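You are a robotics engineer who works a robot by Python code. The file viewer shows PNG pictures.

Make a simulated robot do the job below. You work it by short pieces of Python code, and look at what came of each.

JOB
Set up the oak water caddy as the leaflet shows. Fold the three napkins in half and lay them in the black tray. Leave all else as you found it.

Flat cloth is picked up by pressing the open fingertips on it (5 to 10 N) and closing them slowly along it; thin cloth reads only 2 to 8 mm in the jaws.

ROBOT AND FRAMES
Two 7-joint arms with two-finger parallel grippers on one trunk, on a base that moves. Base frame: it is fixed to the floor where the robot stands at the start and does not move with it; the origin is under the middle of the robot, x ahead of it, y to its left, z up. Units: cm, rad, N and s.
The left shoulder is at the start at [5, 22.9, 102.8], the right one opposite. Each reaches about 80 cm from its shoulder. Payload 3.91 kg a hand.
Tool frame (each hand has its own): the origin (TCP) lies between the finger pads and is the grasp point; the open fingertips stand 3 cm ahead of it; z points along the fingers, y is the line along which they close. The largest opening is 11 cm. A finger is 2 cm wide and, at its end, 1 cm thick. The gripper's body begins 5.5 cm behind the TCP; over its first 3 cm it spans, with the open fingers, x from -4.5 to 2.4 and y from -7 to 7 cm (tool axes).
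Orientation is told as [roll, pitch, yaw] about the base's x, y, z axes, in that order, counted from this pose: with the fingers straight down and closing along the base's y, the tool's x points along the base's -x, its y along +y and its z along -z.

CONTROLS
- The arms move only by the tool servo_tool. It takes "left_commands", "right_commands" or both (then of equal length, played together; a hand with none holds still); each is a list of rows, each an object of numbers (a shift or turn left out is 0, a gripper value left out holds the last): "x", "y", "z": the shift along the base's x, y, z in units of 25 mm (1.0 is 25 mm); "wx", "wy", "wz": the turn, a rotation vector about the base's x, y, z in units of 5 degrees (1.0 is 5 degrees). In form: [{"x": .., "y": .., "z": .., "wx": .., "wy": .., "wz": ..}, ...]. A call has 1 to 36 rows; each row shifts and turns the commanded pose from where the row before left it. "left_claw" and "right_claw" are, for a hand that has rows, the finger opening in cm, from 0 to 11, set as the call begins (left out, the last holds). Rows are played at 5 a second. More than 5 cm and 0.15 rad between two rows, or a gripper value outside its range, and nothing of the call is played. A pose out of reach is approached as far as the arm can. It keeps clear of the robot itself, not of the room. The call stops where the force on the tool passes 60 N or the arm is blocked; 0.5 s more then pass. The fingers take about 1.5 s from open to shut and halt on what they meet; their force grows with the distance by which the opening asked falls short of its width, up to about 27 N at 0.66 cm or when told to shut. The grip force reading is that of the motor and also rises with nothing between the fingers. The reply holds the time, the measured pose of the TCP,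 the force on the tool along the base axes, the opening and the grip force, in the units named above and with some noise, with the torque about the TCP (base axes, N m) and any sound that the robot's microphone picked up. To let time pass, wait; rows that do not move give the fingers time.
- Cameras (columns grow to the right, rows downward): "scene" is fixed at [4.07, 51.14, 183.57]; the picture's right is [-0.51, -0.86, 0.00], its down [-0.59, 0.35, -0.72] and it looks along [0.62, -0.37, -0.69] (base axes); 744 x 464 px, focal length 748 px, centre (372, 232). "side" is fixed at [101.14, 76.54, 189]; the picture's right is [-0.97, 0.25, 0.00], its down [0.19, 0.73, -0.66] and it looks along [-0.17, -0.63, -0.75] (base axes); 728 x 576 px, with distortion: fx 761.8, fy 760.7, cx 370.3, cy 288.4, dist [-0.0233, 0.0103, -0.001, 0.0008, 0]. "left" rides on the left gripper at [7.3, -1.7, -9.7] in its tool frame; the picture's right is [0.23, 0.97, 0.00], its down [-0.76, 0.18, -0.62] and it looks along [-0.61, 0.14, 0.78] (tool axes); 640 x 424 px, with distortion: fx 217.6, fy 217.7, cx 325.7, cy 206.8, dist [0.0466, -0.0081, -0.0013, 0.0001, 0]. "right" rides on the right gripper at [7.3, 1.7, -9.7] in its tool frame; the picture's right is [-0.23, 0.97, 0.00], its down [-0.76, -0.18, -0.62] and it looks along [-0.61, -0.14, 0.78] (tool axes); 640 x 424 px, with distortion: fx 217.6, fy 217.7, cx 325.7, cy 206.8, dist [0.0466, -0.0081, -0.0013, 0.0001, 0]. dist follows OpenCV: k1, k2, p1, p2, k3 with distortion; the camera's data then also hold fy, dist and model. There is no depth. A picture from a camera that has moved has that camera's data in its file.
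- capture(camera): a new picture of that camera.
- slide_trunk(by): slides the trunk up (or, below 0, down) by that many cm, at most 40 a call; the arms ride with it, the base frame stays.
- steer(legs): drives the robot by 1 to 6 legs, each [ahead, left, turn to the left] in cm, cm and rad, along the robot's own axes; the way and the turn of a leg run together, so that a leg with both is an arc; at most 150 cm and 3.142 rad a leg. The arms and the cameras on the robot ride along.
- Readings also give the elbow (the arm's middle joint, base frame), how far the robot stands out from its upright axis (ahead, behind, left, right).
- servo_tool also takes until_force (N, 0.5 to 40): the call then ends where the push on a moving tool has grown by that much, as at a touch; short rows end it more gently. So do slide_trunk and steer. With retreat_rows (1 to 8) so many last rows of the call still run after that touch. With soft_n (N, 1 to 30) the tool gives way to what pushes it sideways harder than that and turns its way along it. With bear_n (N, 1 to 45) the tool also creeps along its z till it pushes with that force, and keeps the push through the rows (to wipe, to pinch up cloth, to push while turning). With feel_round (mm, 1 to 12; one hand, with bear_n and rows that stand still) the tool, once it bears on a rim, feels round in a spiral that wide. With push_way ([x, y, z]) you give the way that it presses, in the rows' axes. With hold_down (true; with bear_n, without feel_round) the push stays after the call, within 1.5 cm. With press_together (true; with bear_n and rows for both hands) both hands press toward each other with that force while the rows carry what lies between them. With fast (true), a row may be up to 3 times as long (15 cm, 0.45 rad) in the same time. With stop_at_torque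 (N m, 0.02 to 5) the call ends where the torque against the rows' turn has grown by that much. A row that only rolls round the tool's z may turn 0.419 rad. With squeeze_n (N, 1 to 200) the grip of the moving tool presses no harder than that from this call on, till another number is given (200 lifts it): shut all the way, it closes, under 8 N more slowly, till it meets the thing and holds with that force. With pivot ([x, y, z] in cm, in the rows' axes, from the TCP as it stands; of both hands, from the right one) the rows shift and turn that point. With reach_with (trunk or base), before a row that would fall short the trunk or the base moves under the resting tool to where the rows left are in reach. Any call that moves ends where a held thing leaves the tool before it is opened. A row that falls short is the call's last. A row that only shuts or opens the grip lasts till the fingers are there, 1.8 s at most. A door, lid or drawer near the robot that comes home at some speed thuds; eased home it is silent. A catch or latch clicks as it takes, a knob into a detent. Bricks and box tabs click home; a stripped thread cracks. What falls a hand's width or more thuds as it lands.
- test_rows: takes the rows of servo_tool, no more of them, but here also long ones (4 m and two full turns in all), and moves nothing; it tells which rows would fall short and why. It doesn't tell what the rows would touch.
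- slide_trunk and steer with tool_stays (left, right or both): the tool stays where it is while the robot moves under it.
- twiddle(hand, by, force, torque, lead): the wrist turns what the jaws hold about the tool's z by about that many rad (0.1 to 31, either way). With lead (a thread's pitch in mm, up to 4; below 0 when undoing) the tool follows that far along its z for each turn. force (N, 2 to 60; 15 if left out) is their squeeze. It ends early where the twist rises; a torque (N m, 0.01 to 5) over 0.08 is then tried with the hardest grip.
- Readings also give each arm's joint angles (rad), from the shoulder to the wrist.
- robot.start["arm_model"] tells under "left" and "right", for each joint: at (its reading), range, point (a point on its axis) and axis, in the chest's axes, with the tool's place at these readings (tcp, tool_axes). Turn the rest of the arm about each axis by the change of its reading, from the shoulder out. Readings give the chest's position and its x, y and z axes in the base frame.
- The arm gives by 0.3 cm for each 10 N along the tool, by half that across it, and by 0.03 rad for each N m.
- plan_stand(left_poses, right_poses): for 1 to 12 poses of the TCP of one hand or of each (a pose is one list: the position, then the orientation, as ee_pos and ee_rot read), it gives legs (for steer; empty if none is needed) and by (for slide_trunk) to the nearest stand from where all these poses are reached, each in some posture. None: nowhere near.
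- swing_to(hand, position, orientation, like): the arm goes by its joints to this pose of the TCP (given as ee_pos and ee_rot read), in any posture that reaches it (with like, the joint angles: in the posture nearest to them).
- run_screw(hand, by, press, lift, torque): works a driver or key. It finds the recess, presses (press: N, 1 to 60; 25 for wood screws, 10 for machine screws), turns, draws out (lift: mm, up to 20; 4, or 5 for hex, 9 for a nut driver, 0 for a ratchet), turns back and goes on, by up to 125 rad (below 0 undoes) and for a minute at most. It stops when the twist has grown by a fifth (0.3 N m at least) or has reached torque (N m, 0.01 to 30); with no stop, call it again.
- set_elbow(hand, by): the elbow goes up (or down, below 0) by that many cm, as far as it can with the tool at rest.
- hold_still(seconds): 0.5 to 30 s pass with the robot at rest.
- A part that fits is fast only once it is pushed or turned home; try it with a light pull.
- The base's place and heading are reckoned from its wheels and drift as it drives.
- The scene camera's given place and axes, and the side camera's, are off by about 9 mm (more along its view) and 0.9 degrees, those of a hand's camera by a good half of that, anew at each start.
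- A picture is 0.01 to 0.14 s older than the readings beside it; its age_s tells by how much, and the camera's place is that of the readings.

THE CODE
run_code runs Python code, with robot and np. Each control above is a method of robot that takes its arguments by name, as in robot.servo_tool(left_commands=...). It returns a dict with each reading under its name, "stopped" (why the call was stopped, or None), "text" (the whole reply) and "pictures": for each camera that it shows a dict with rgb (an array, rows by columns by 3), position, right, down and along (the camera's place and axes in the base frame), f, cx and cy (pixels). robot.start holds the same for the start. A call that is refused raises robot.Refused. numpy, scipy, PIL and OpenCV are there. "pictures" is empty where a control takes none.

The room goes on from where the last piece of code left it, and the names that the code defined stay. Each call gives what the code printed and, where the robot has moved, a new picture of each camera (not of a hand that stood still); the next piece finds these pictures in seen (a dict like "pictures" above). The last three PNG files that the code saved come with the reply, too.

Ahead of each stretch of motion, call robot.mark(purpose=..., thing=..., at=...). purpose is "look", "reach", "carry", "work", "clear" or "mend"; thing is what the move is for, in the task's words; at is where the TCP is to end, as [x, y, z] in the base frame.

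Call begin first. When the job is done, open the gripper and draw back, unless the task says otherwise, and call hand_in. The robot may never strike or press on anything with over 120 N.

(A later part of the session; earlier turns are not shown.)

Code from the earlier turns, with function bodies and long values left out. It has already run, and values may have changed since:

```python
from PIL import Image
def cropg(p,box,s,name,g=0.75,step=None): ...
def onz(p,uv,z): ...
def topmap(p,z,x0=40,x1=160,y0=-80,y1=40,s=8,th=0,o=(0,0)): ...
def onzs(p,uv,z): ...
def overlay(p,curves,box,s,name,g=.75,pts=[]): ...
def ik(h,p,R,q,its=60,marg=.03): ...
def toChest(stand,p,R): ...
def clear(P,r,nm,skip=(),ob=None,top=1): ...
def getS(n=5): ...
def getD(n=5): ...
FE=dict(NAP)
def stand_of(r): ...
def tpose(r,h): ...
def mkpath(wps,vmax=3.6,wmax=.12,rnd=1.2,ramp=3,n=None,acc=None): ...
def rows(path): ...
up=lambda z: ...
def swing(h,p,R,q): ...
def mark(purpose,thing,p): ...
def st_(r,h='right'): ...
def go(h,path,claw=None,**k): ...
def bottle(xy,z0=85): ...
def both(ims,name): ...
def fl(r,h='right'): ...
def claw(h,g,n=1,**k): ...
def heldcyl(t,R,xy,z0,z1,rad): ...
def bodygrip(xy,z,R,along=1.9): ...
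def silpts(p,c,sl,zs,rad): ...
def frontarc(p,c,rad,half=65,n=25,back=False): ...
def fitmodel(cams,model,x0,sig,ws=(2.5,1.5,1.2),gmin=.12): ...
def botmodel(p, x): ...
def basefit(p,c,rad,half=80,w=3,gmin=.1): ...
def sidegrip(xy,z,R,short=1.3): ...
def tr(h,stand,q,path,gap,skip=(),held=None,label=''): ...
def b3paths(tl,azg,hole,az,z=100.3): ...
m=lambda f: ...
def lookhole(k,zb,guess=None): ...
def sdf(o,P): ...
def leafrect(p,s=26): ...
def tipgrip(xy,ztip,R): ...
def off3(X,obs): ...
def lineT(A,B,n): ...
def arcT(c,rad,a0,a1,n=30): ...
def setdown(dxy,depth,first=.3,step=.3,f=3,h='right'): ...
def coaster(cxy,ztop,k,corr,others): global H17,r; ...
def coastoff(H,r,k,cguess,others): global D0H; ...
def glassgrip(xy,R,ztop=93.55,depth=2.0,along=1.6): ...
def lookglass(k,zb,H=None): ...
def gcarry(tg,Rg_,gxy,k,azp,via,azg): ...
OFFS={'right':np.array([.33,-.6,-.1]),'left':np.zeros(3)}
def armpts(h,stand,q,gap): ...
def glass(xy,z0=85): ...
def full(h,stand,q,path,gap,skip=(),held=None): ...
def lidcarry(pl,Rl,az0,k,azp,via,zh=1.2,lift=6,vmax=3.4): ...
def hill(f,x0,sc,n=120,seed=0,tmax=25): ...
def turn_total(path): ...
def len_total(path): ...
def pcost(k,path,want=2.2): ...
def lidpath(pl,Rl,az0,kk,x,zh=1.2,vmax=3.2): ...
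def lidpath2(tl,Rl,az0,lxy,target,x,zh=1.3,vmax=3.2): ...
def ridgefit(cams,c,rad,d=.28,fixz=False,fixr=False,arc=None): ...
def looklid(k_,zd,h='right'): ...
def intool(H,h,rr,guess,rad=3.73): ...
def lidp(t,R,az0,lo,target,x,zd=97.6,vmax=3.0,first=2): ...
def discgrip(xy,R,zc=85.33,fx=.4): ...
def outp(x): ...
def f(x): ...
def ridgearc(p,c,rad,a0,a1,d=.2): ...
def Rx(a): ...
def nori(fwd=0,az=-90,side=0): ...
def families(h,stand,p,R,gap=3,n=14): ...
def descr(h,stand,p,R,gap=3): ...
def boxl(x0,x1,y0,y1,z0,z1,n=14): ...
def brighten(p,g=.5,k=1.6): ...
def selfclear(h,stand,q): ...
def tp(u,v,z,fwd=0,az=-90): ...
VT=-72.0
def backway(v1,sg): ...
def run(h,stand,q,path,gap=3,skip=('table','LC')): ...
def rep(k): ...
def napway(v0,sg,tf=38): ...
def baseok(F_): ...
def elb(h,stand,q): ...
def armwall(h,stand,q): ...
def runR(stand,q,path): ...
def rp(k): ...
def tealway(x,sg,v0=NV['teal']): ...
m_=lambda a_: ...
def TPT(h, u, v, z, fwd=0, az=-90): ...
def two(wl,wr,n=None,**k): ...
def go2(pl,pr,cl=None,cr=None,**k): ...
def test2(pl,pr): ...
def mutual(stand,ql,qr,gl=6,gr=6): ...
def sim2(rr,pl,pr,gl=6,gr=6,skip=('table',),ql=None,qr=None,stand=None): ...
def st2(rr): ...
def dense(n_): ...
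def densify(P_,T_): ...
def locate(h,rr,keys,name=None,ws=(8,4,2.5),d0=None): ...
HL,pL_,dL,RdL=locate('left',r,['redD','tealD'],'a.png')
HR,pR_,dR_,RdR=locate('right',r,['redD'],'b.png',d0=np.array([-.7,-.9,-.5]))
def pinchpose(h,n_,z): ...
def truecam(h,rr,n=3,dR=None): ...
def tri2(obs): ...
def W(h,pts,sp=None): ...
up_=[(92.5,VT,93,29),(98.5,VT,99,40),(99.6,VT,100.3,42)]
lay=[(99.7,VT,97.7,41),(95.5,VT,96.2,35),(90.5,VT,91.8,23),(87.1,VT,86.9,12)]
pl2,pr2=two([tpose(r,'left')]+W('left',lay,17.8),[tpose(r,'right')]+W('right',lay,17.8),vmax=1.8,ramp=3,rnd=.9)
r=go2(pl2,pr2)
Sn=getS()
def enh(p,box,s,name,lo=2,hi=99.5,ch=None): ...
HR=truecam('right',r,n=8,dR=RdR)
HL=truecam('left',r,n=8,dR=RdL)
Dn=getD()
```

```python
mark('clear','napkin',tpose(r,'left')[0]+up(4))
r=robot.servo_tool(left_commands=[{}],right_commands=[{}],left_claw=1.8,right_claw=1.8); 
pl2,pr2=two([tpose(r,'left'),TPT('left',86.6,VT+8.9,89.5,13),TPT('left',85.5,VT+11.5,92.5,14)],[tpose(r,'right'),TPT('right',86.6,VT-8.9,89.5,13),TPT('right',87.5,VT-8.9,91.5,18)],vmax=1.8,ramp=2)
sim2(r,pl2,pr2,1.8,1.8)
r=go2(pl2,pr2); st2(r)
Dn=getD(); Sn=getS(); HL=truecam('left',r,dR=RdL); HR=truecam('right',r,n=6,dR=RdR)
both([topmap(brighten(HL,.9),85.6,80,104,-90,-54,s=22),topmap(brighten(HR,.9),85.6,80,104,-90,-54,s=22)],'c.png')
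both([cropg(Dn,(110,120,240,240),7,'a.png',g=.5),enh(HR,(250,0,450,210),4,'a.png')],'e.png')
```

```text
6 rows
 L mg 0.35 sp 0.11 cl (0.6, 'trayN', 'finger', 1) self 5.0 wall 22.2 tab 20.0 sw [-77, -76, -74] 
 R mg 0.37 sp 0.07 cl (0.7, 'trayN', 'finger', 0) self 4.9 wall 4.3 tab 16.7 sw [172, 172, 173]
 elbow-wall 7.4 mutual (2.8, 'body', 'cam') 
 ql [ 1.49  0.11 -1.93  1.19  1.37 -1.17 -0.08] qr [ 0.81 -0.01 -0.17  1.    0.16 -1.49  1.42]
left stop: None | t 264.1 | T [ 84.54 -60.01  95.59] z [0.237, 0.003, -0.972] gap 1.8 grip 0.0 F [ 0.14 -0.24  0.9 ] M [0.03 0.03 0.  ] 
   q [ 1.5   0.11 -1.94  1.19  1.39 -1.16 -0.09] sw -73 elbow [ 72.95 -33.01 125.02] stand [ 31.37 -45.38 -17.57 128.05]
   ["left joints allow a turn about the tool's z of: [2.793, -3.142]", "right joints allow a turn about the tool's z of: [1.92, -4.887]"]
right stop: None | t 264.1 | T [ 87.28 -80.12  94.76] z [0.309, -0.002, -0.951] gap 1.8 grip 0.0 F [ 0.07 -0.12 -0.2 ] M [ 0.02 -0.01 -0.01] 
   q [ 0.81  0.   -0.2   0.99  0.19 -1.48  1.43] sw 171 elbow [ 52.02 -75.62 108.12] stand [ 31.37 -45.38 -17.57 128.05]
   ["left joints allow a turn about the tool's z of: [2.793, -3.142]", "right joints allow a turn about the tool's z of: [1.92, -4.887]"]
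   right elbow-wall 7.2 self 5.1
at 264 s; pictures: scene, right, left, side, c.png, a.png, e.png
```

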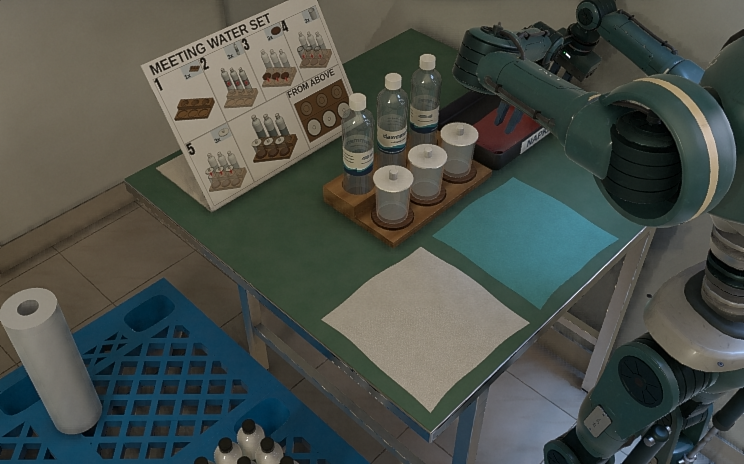

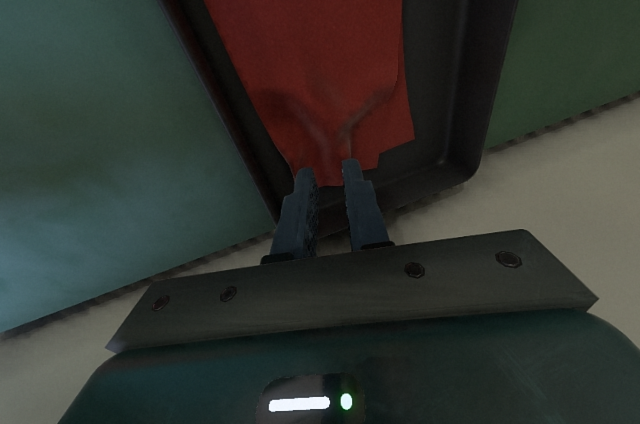

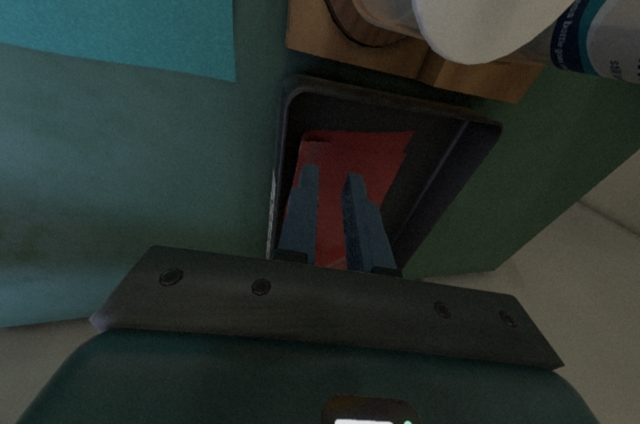

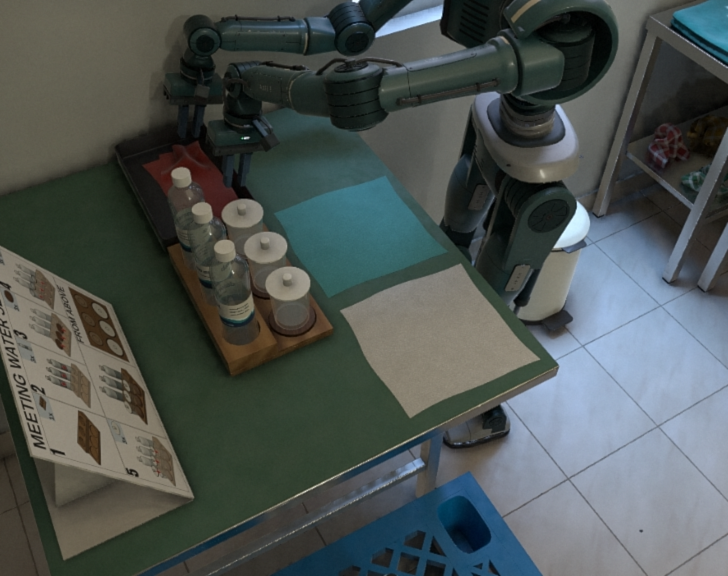

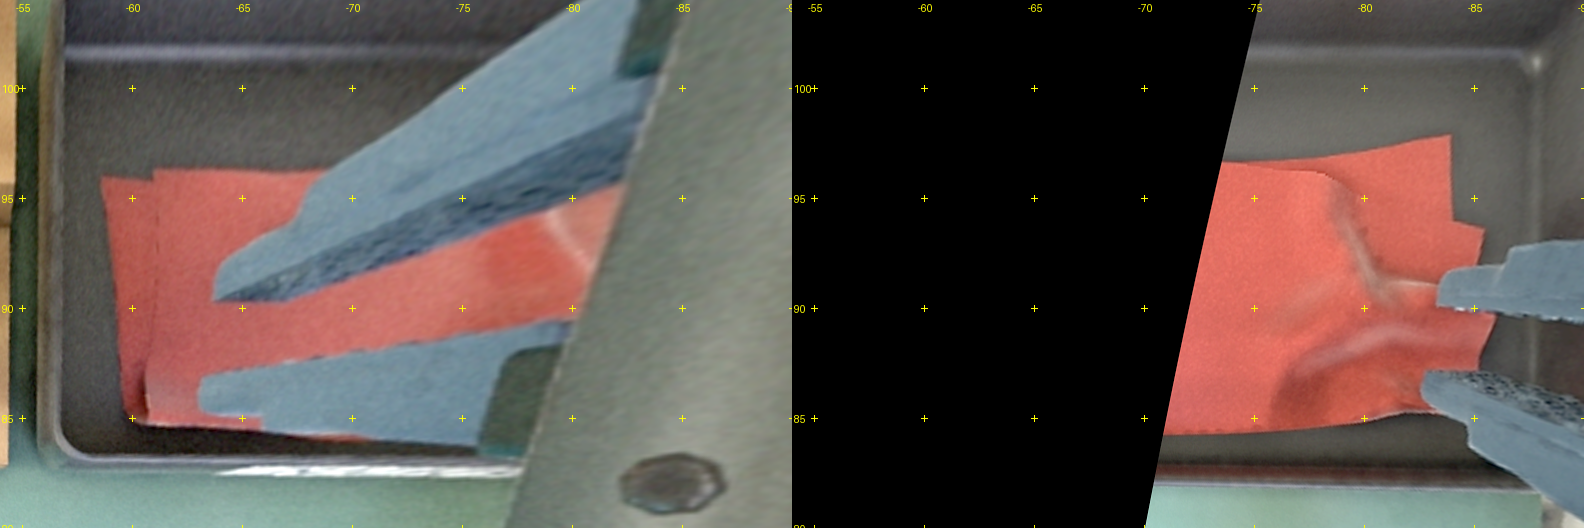

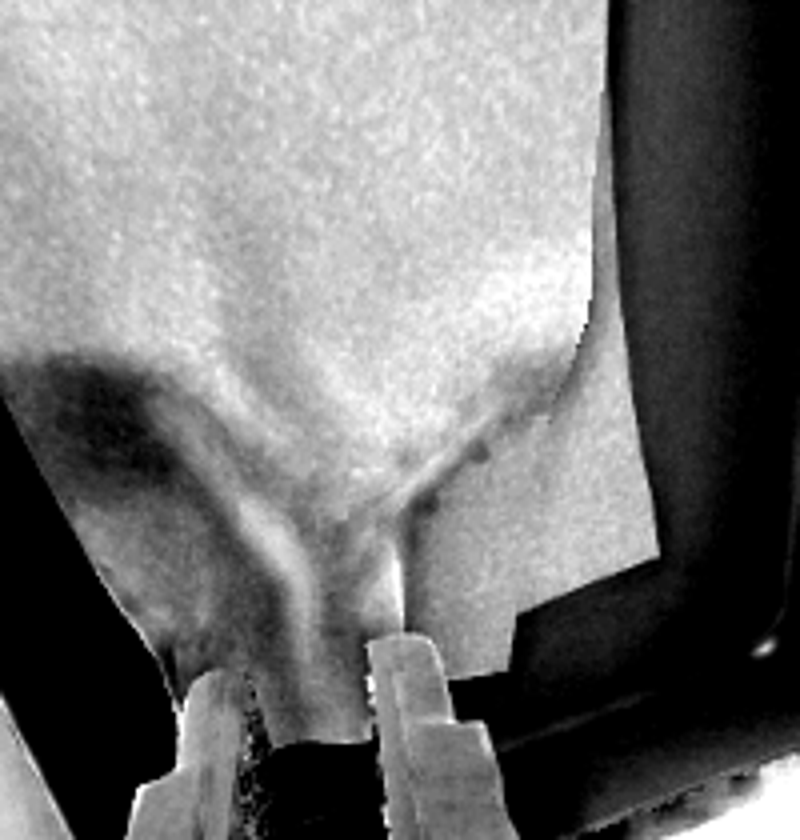

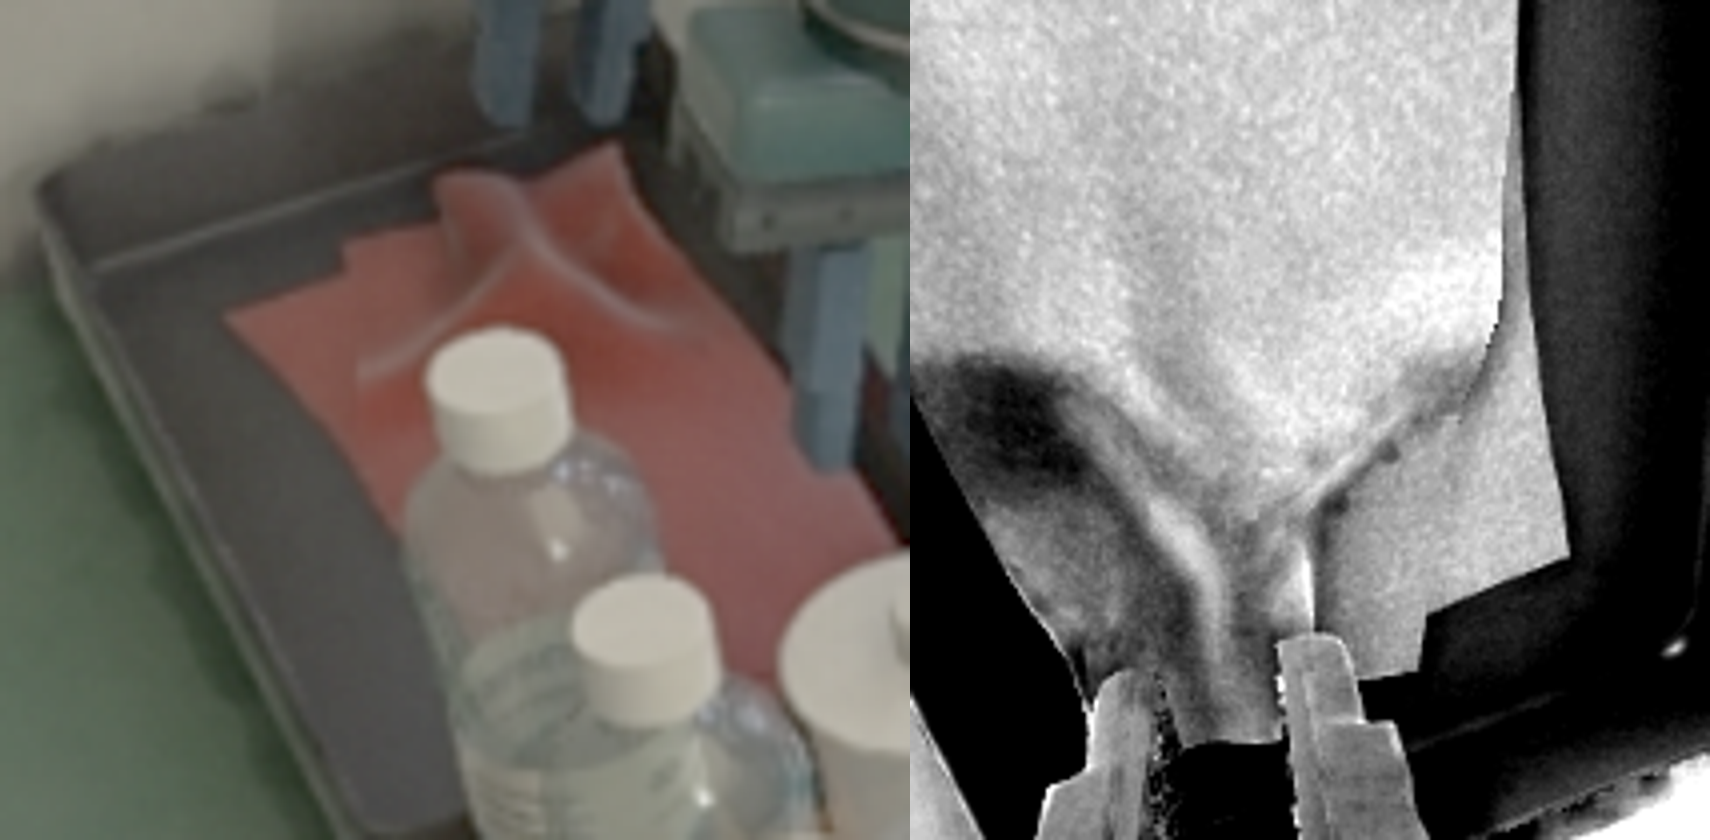

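```python
cn=onz(HR,np.array([377.5,167.5]),85.55) if False else onzs(HR,np.array([[377.5,167.5],[378.5,153.5],[414.5,139.]]),85.55); print('top corner, notch, bottom corner',cn)
def CP(u,v,z,fwd,side):   # true place of the lowest fingertip corner -> told TCP pose (closed fingers)
    R_=nori(fwd,-90,side); cs=[R_@np.array([x,y,3.]) for x in(-1,1) for y in(-1.1,1.1)]; c=min(cs,key=lambda c:c[2]); return (np.array([u,v,z])-c-OFFS['right'],R_)
stand=stand_of(r); stL=(*stand[:3],stand[3]-8.5)
pl,pr=two([tpose(r,'left'),TPT('left',79,-52,97.5,10),TPT('left',70,-39,101,3)],[tpose(r,'right'),CP(91.5,-83.3,89.6,24,-8)],vmax=3.4,ramp=3)
ql,qr=sim2(r,pl,pr,5,.2)
# trunk down, right tool stays
for z in np.linspace(stand[3],stL[3],9): qr,e=ik('right',*toChest((*stand[:3],z),*pr[-1]),qr)
print(qr,armwall('right',stL,qr),selfclear('right',stL,qr),clear(*armpts('left',stL,ql,5)))
pd=mkpath([pr[-1],CP(92.9,-84.8,85.7,22,-11)],vmax=1.5,ramp=2); k=run('right',stL,qr,pd,.0); print(rep(k),k['Q'][-1]); print(clear(*armpts('right',stL,k['Q'][-1],0),('table',),top=4))
pg_=mkpath([pd[-1],CP(96.9,-84.8,85.7,35,-11)],vmax=.8,wmax=.05,ramp=2); k=run('right',stL,k['Q'][-1],pg_,.0); print(rep(k),k['Q'][-1]); print(clear(*armpts('right',stL,k['Q'][-1],0),('table',),top=4))
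```

```text
top corner, notch, bottom corner [[ 93.7  -85.57  85.55]
 [ 93.96 -84.08  85.55]
 [ 97.9  -84.01  85.55]]
12 rows
 L mg 0.24 sp 0.14 cl (2.5, 'lidR', 'finger', 4) self 6.6 wall 24.7 tab 25.5 sw [-73, -73, -74, -75, -76] 
 R mg 0.39 sp 0.04 cl (2.7, 'trayR', 'finger', 11) self 5.1 wall 2.8 tab 16.8 sw [171, 170, 169, 169, 168]
 elbow-wall 6.8 mutual (5.4, 'body', 'cam') 
 ql [ 1.77  0.88 -1.98  2.27  1.45 -1.3   0.13] qr [ 0.95 -0.01 -0.24  0.66  0.12 -1.16  1.41]
[ 0.99  0.   -0.23  0.87  0.13 -1.41  1.41] 6.392705189279809 5.435296118408109 (7.3, 'table', 'finger')
mg 0.38 sp 0.10 cl (1.0, 'trayR', 'finger', 5) self 5.4 wall 1.8 tab 12.9 sw [168, 167] [ 1.09 -0.03 -0.26  0.54  0.09 -1.21  1.4 ]
[(1.0, 'trayR', 'finger'), (1.8, 'wall', 'body'), (2.5, 'trayN', 'body'), (6.8, 'trayF', 'finger')]
mg 0.38 sp 0.06 cl (1.0, 'trayR', 'body', 7) self 5.3 wall 1.5 tab 14.4 sw [167, 167, 168] [ 1.07 -0.02 -0.24  0.53  0.13 -0.95  1.37]
[(1.0, 'trayR', 'body'), (1.5, 'wall', 'body'), (3.2, 'trayF', 'finger'), (3.3, 'trayN', 'body')]
at 264 s; pictures: none, as the robot has not moved
```

```python
pl,pr=two([tpose(r,'left'),TPT('left',77,-53,97.5,9),TPT('left',70,-39,101.5,3)],[tpose(r,'right'),CP(91.5,-83.0,89.4,24,-11)],vmax=3.4,ramp=3)
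ql,qr=sim2(r,pl,pr,5,.2)
mark('mend','napkin',CP(92.9,-84.8,85.7,22,-14)[0])
r=go2(pl,pr,cl=5.0,cr=0.0); st2(r)
if r['stopped'] is None:
    r=robot.slide_trunk(by=-9.5,tool_stays='right'); st2(r)
    FE['trayRim']=(np.r_[np.linspace([84,-88,89.2],[100.5,-88,89.2],30),np.linspace([102,-60,89.2],[102,-86.5,89.2],40)],np.r_[np.tile([1.,0,0],(30,1)),np.tile([0,1.,0],(40,1))])
    HR=truecam('right',r,n=6,dR=RdR); Dn=getD()
    topmap(brighten(HR,.9),85.55,82,104,-92,-72,s=40).save('c.png')
    t,R=tpose(r,'right'); overlay(Dn,[x+OFFS['right'] for x in fl(r)],(115,110,205,195),11,'d.png',g=.5)
```

```text
12 rows
 L mg 0.24 sp 0.15 cl (2.6, 'trayN', 'finger', 0) self 6.6 wall 24.7 tab 25.5 sw [-73, -73, -74, -75, -76] 
 R mg 0.38 sp 0.04 cl (2.9, 'trayR', 'finger', 12) self 5.0 wall 3.6 tab 16.8 sw [171, 170, 169, 168, 167]
 elbow-wall 7.1 mutual (5.4, 'body', 'cam') 
 ql [ 1.78  0.88 -1.97  2.28  1.46 -1.31  0.12] qr [ 0.93 -0.02 -0.28  0.68  0.07 -1.16  1.44]
left stop: None | t 266.8 | T [ 69.48 -38.56 104.65] z [0.059, -0.002, -0.998] gap 5.0 grip 0.1 F [ 0.36 -0.2   0.9 ] M [0.03 0.07 0.  ] 
   q [ 1.78  0.89 -1.97  2.29  1.45 -1.31  0.13] sw -77 elbow [ 69.73  -9.56 131.6 ] stand [ 31.36 -45.38 -17.57 128.05]
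   ["left joints allow a turn about the tool's z of: [3.142, -2.793]", "right joints allow a turn about the tool's z of: [1.745, -4.712]"]
right stop: None | t 266.8 | T [ 91.94 -82.53  93.13] z [0.408, -0.167, -0.898] gap 0.0 grip 21.0 F [-0.41  0.   -0.2 ] M [-0.01 -0.06  0.  ] 
   q [ 0.93 -0.02 -0.27  0.69  0.07 -1.16  1.43] sw 167 elbow [ 54.46 -75.44 111.21] stand [ 31.36 -45.38 -17.57 128.05]
   ["left joints allow a turn about the tool's z of: [3.142, -2.793]", "right joints allow a turn about the tool's z of: [1.745, -4.712]"]
   right elbow-wall 7.6 self 5.0
left stop: None | t 268.9 | T [ 69.49 -38.61  95.23] z [0.059, -0.0, -0.998] gap 5.0 grip 0.0 F [0.08 0.29 1.  ] M [-0.05  0.01 -0.01] 
   q [ 1.8   0.88 -1.99  2.28  1.46 -1.3   0.13] sw -76 elbow [ 69.77  -9.77 122.5 ] stand [ 31.37 -45.39 -17.57 118.49]
right stop: None | t 268.9 | T [ 92.02 -82.58  93.22] z [0.408, -0.167, -0.898] gap 0.0 grip 21.3 F [-0.58 -0.26 -0.2 ] M [ 0.03 -0.08  0.01] 
   q [ 0.99 -0.01 -0.25  0.9   0.09 -1.44  1.42] sw 167 elbow [ 55.17 -76.25 103.19] stand [ 31.37 -45.39 -17.57 118.49]
   right elbow-wall 7.1 self 5.3
at 269 s; pictures: scene, right, left, side, c.png, d.png
```

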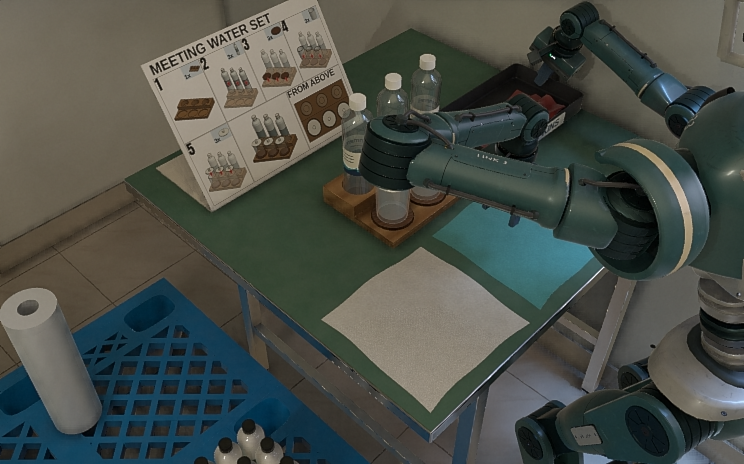

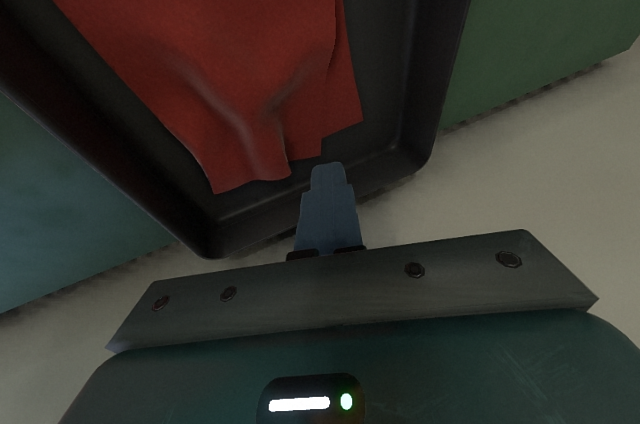

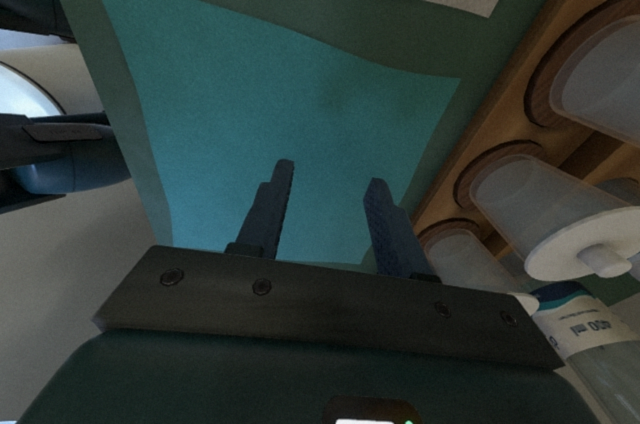

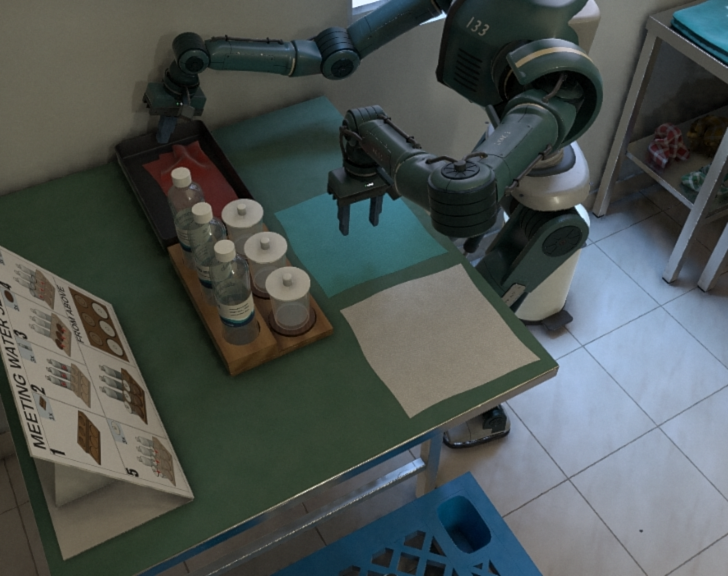

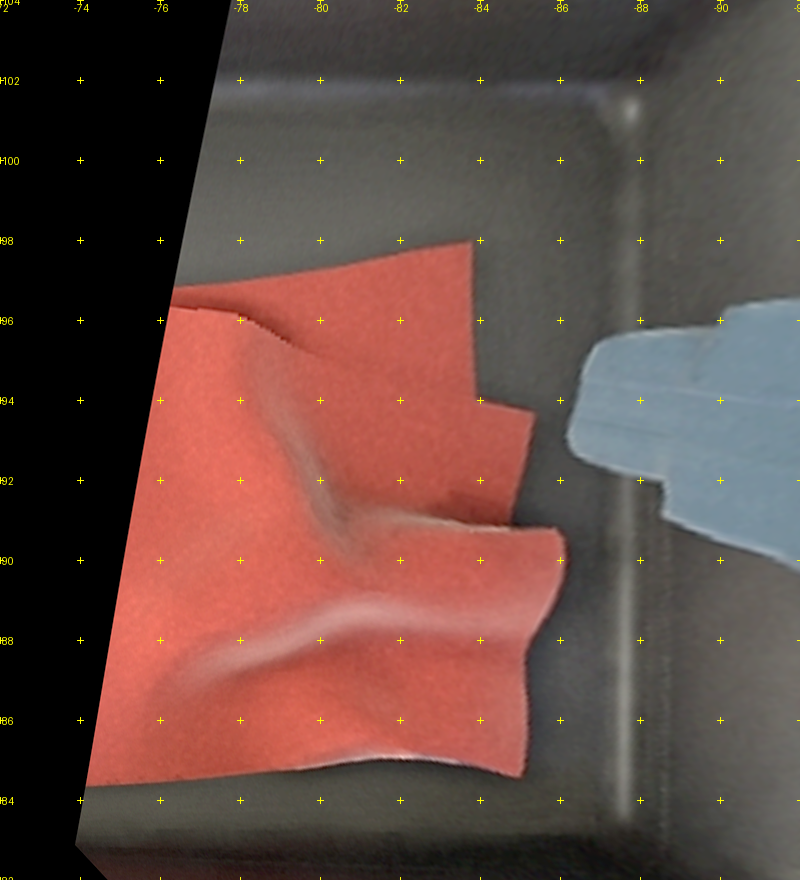

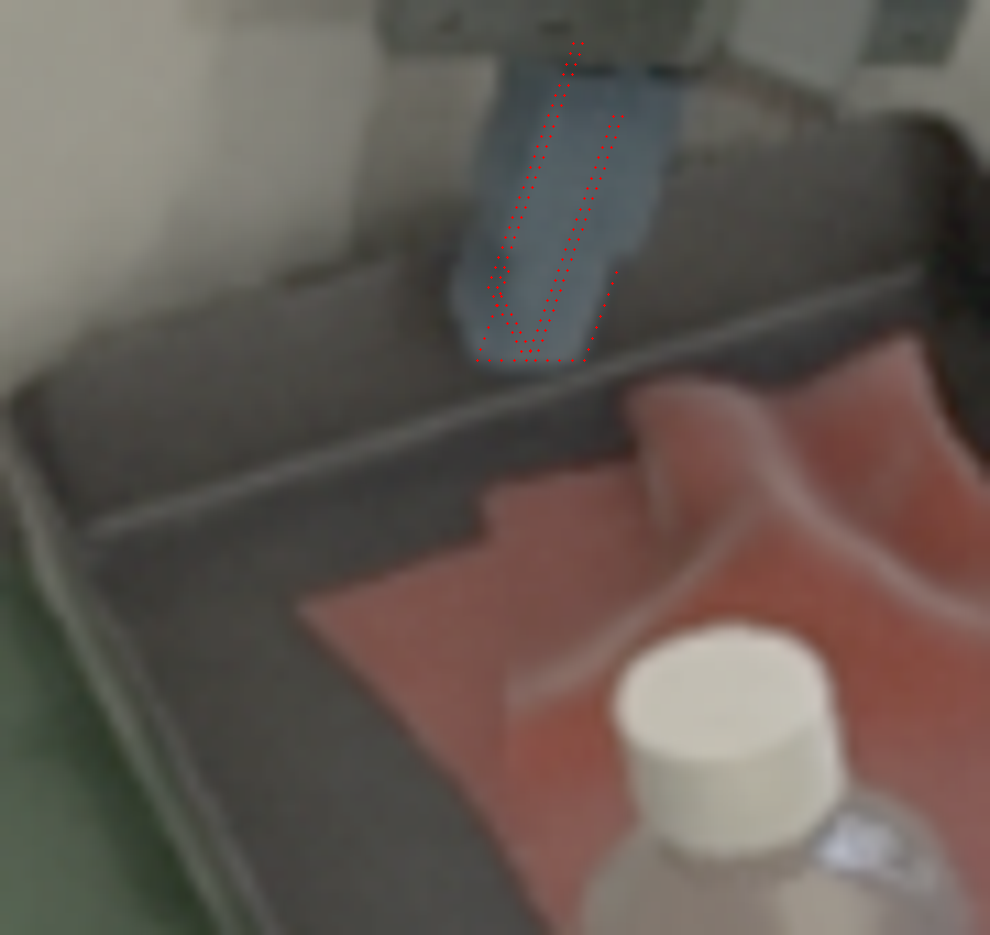

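```python
pd=mkpath([tpose(r,'right'),CP(92.8,-84.6,87.2,23,-14),CP(92.8,-84.75,85.75,23,-14)],vmax=1.4,ramp=2); k=run('right',stand_of(r),np.array(r['right_joint angles']),pd,.0); print(rep(k))
r=go('right',pd); st_(r,'right')
r=robot.servo_tool(right_commands=[{}]*5,bear_n=4,push_way=[0,0,-1]); st_(r,'right')
t,R=tpose(r,'right'); cs=[t+R@np.array([x,y,3.])+OFFS['right'] for x in(-1,1) for y in(-1.1,1.1)]; print(min(cs,key=lambda c:c[2]))
HR=truecam('right',r,n=6,dR=RdR); Dn=getD()
both([enh(HR,(260,90,420,220),6,'a.png'),cropg(Dn,(135,125,205,190),12,'a.png',g=.5)],'e.png')
```

```text
mg 0.38 sp 0.07 cl (1.1, 'trayR', 'finger', 5) self 5.3 wall 2.3 tab 11.8 sw [167, 166, 166]
right stop: None | t 270.4 | T [ 93.27 -84.11  89.42] z [0.391, -0.226, -0.892] gap 0.0 grip 21.6 F [-0.46 -0.19  0.1 ] M [ 0.02 -0.07  0.01] 
   q [ 1.05 -0.02 -0.28  0.67  0.04 -1.26  1.42] sw 166 elbow [ 56.06 -75.96 104.61] stand [ 31.37 -45.39 -17.57 118.49]
   ["right joints allow a turn about the tool's z of: [1.745, -4.712]"]
right stop: None | t 271.6 | T [ 93.31 -84.09  89.39] z [0.394, -0.227, -0.891] gap 0.0 grip 20.9 F [-0.97 -0.16  3.9 ] M [ 0.01 -0.02 -0.01] 
   q [ 1.05 -0.02 -0.28  0.66  0.04 -1.26  1.42] sw 166 elbow [ 56.1  -75.88 104.71] stand [ 31.34 -45.36 -17.57 118.49]
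   ['left_mean force: [0.03, 0.23, 1.05]', 'right_mean force: [-0.85, -0.49, 3.03]', "right joints allow a turn about the tool's z of: [1.745, -4.712]"]
[ 92.79 -84.7   85.67]
at 272 s; pictures: scene, right, side, a.png, e.png
```

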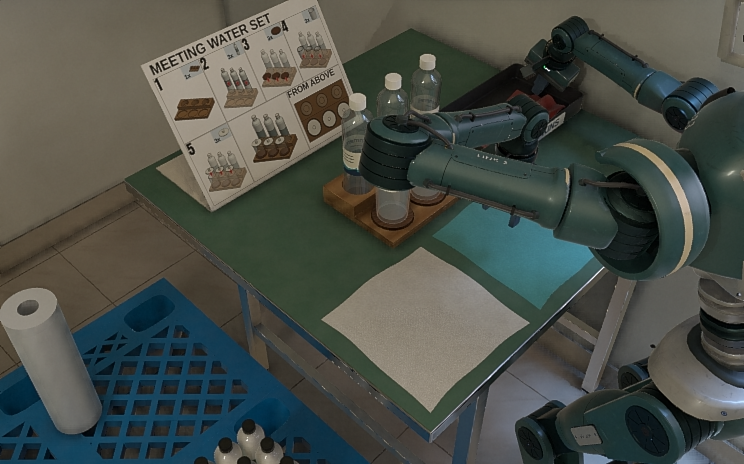

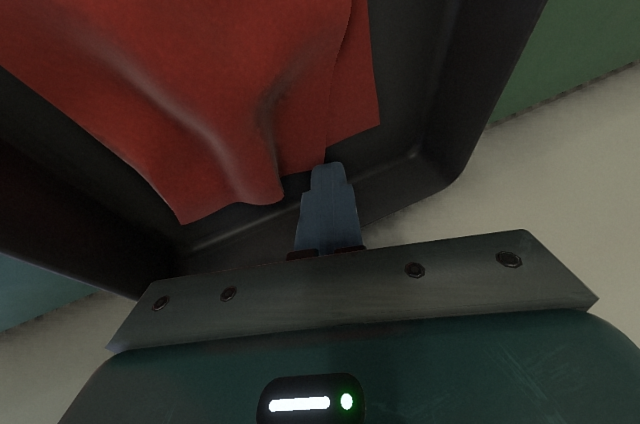

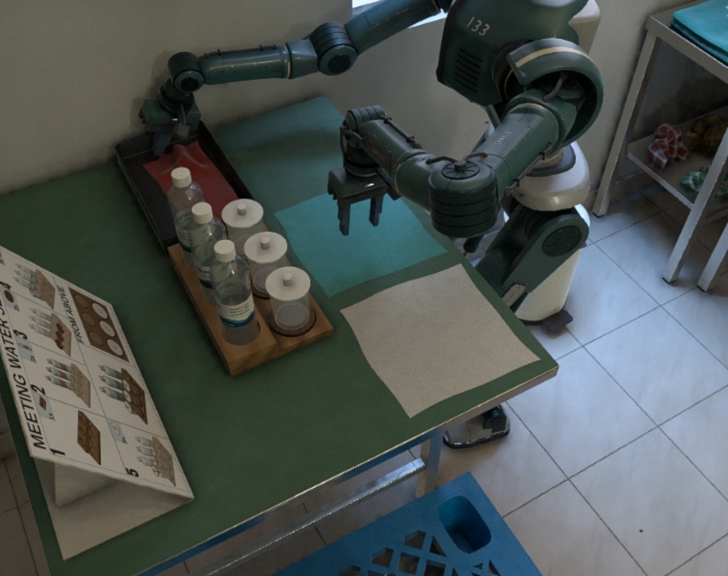

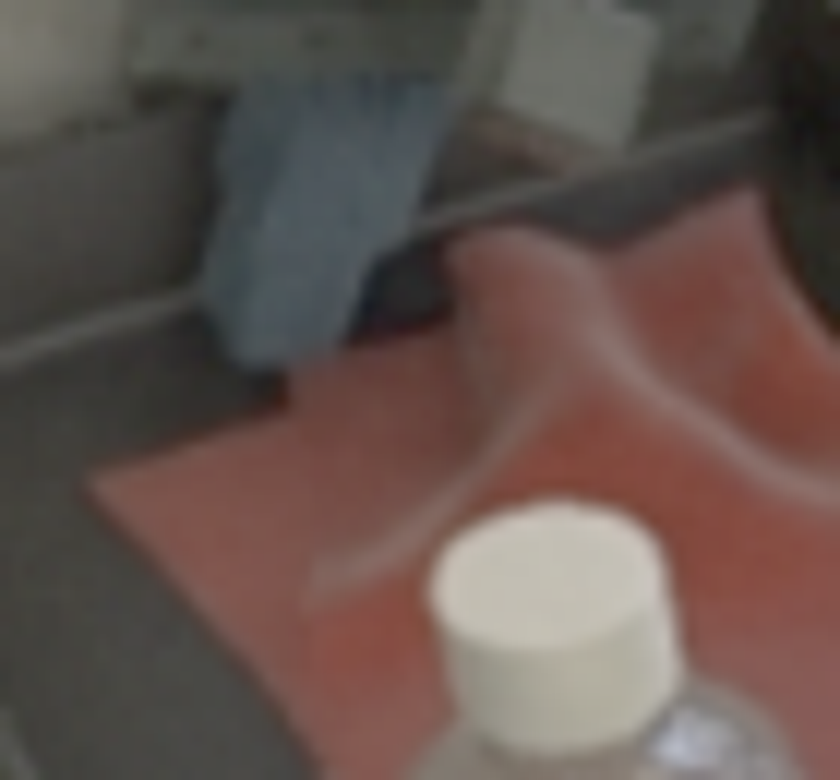

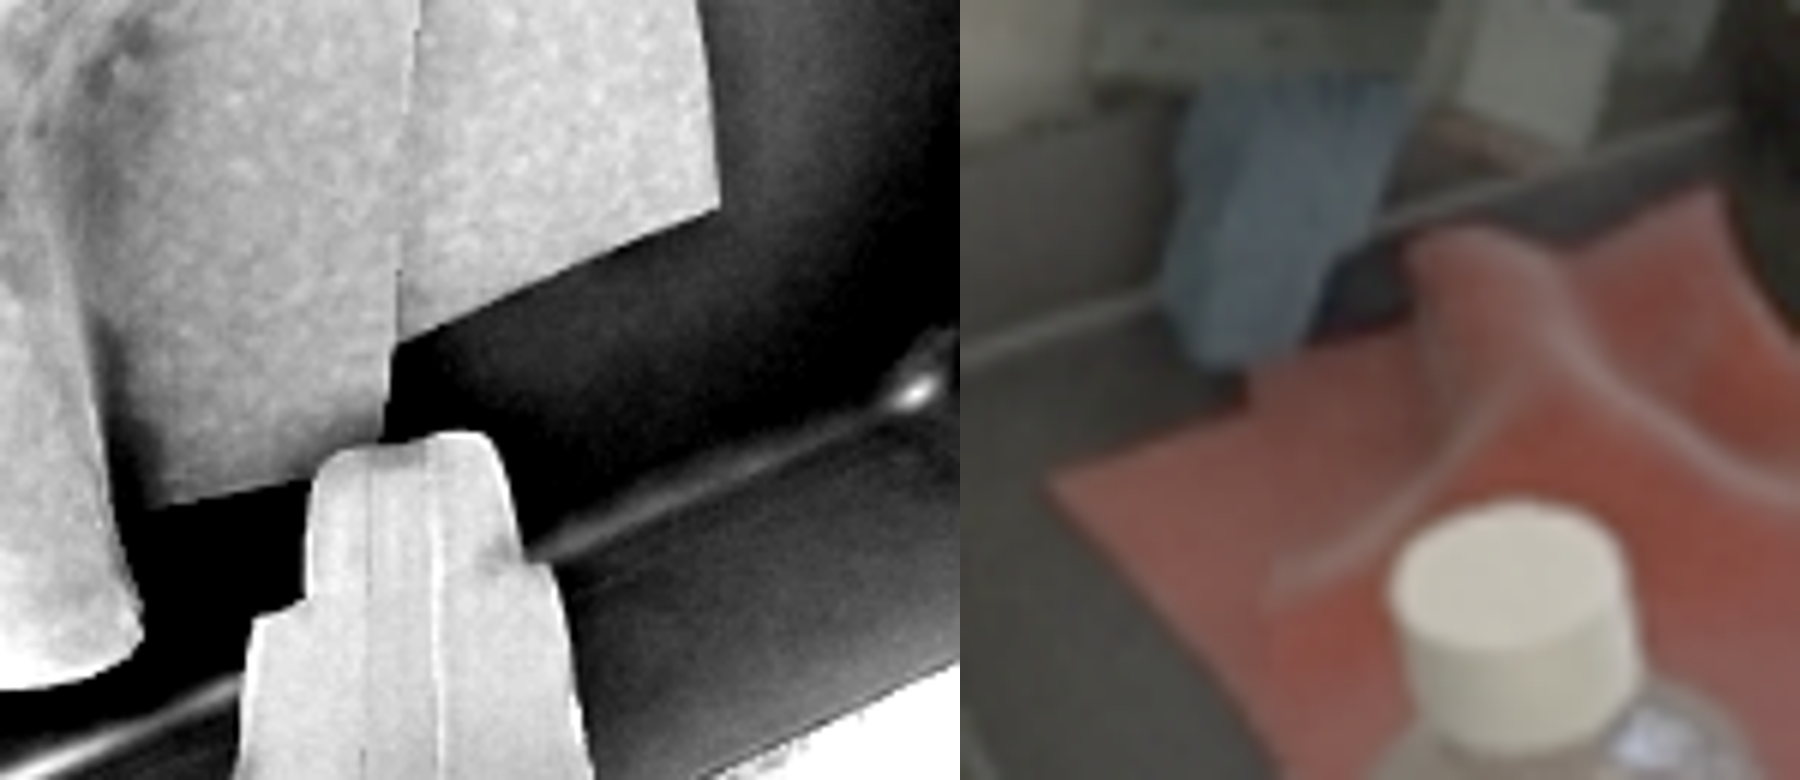

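```python
pd=[tpose(r,'right'),CP(92.75,-84.65,86.1,23,-14),CP(92.7,-84.35,86.05,23,-14),CP(92.7,-84.3,85.7,23,-14)]
r=go('right',pd); st_(r,'right')
pg_=mkpath([pd[-1],CP(96.6,-84.35,85.7,34,-14)],n=9,ramp=2); k=run('right',stand_of(r),np.array(r['right_joint angles']),pg_,.0); print(rep(k))
mark('mend','napkin',pg_[-1][0])
r=robot.servo_tool(right_commands=[{}]*2+rows(pg_),bear_n=4,push_way=[0,0,-1]); st_(r,'right')
t,R=tpose(r,'right'); cs=[t+R@np.array([x,y,3.])+OFFS['right'] for x in(-1,1) for y in(-1.1,1.1)]; print(min(cs,key=lambda c:c[2]))
HR=truecam('right',r,n=6,dR=RdR); Dn=getD()
both([topmap(brighten(HR,.9),85.55,82,104,-92,-72,s=36),cropg(Dn,(125,120,215,200),10,'a.png',g=.5)],'e.png')
```

```text
right stop: None | t 272.6 | T [ 93.22 -83.71  89.4 ] z [0.395, -0.228, -0.89] gap 0.0 grip 21.3 F [-0.37 -1.04  4.1 ] M [ 0.   -0.02  0.01] 
   q [ 1.03 -0.03 -0.28  0.68  0.04 -1.27  1.43] sw 166 elbow [ 56.01 -75.74 104.39] stand [ 31.34 -45.37 -17.58 118.5 ]
   ["right joints allow a turn about the tool's z of: [1.745, -4.712]"]
mg 0.37 sp 0.04 cl (1.5, 'trayR', 'finger', 0) self 5.2 wall 2.4 tab 13.1 sw [166, 166, 167, 167]
right stop: None | t 275.1 | T [ 96.55 -83.71  89.33] z [0.562, -0.202, -0.803] gap 0.0 grip 21.3 F [-1.19  0.2   4.  ] M [-0.01 -0.06  0.  ] 
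   q [ 1.04 -0.04 -0.26  0.6   0.06 -1.01  1.41] sw 167 elbow [ 56.18 -75.56 104.6 ] stand [ 31.34 -45.36 -17.57 118.49]
   ["right joints allow a turn about the tool's z of: [1.745, -4.712]"]
[ 96.63 -84.29  85.7 ]
at 275 s; pictures: scene, right, side, a.png, e.png
```

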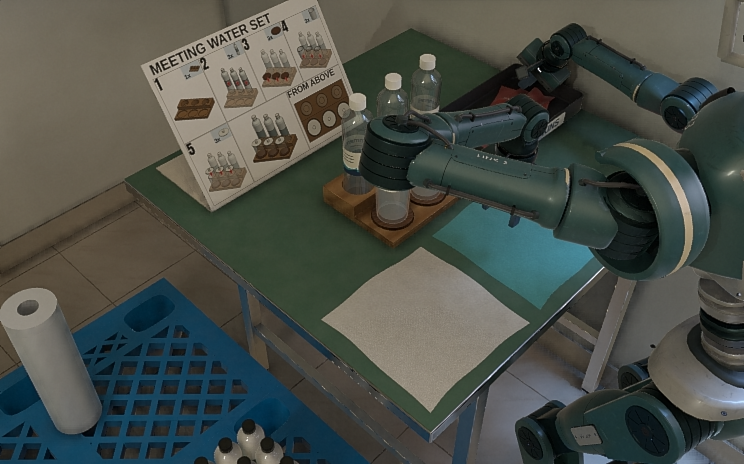

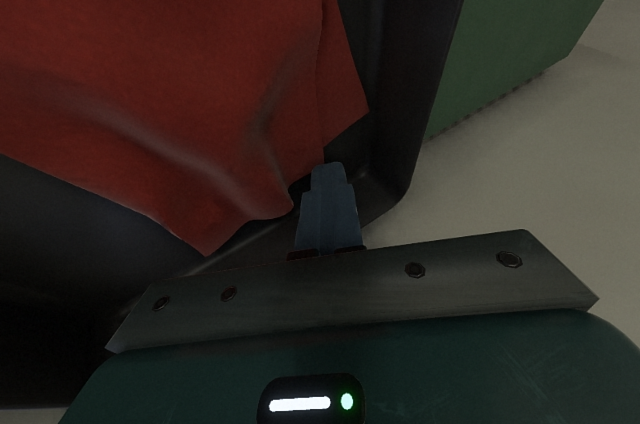

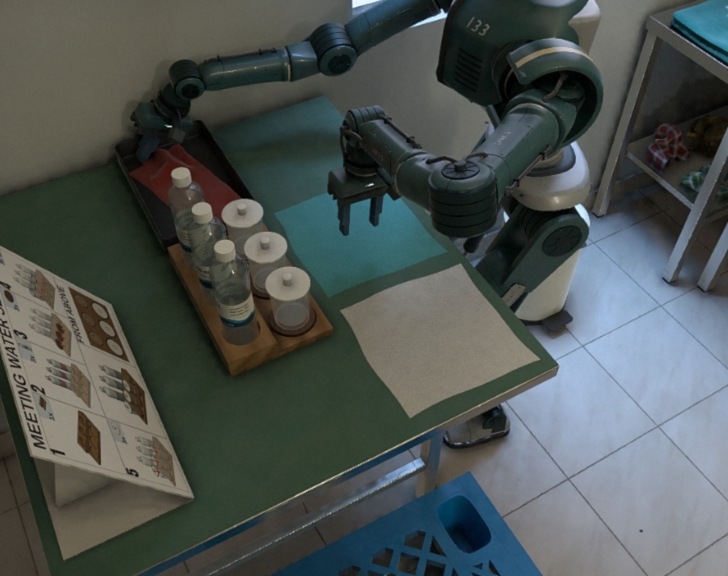

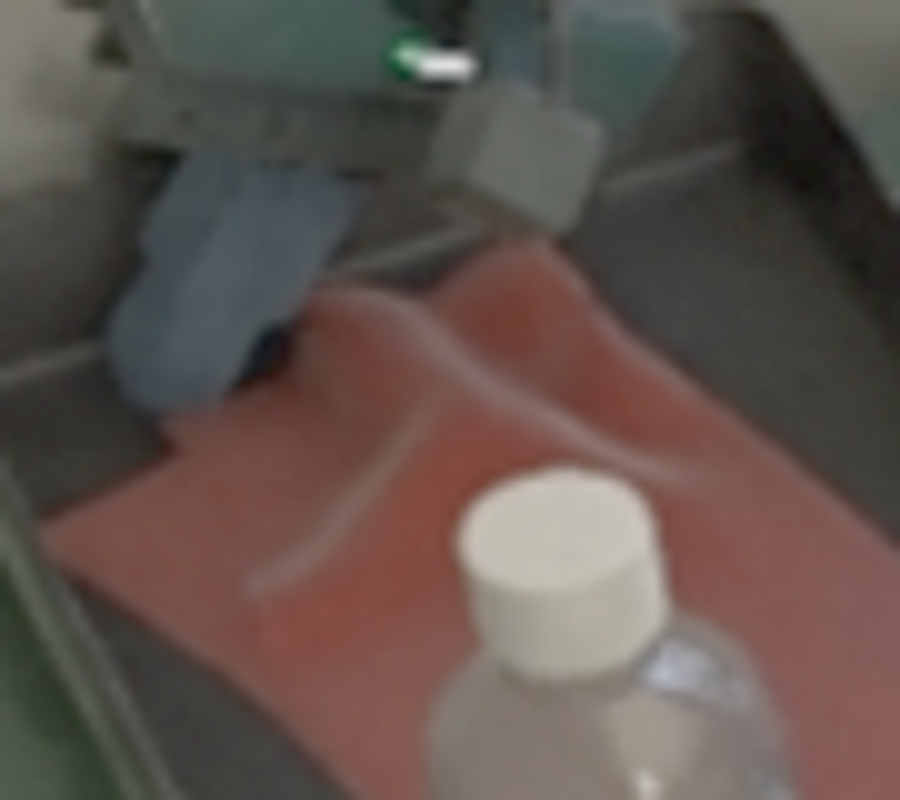

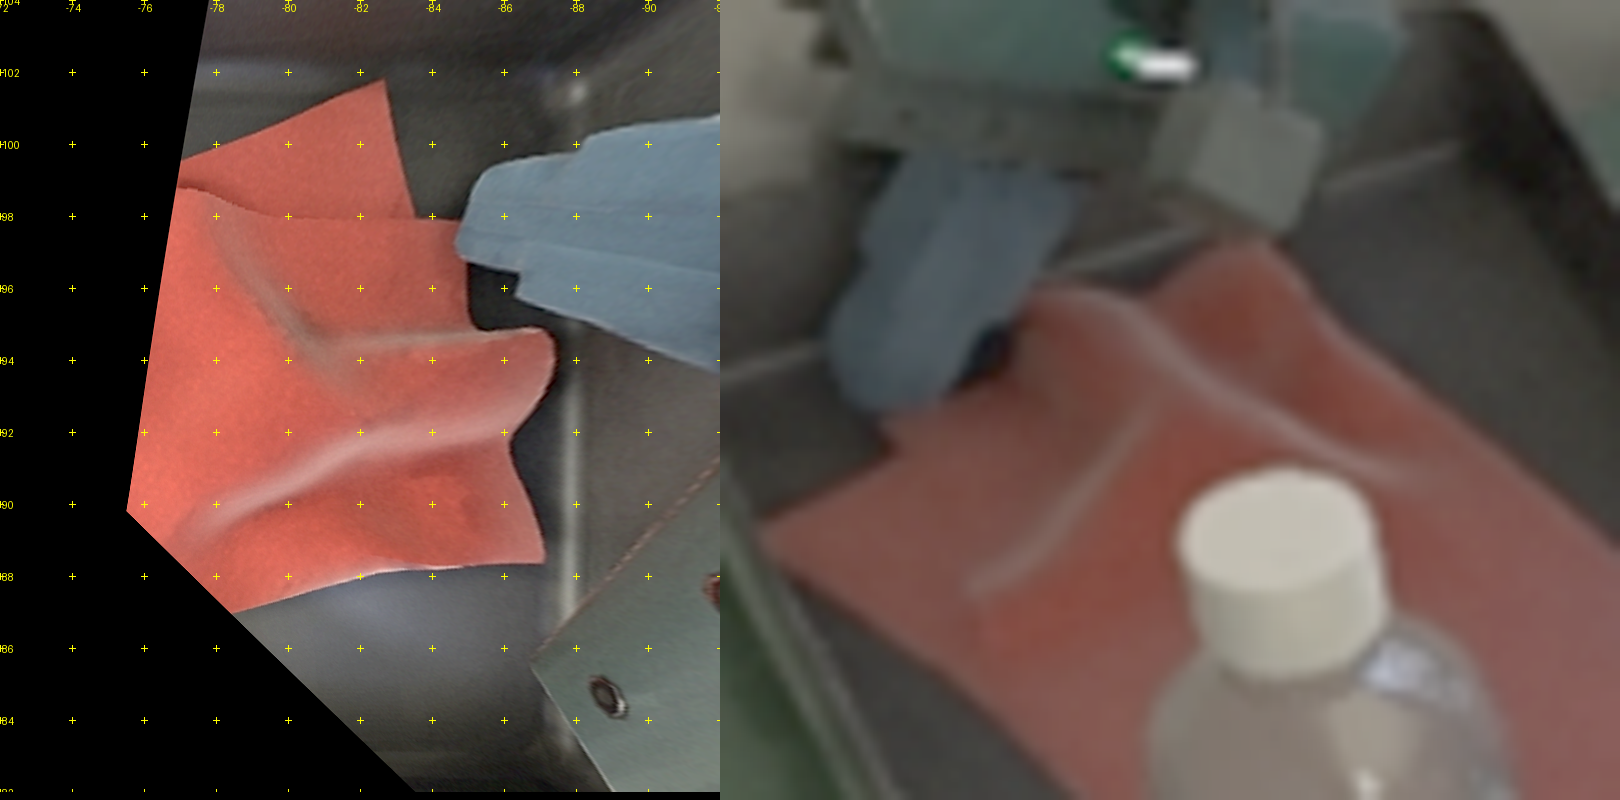

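```python
import inspect
D=getD(8); S=getS(8)
a=topmap(brighten(D,.9),86,78,106,-92,-52,22); b=topmap(brighten(S,.9),86,78,106,-92,-52,22)
im=Image.new('RGB',(a.width,a.height*2)); im.paste(a,(0,0)); im.paste(b,(0,a.height)); im.save('t1.png')
H=truecam('right',r,5)
Image.fromarray(brighten(H,.9)['rgb']).resize((1280,848),Image.BICUBIC).save('t2.png')
Image.fromarray(np.asarray(D['rgb']).astype(np.uint8)).resize((1456,1152),Image.BICUBIC).save('t3.png')
```

```text
at 275 s; pictures: t1.png, t2.png, t3.png
```

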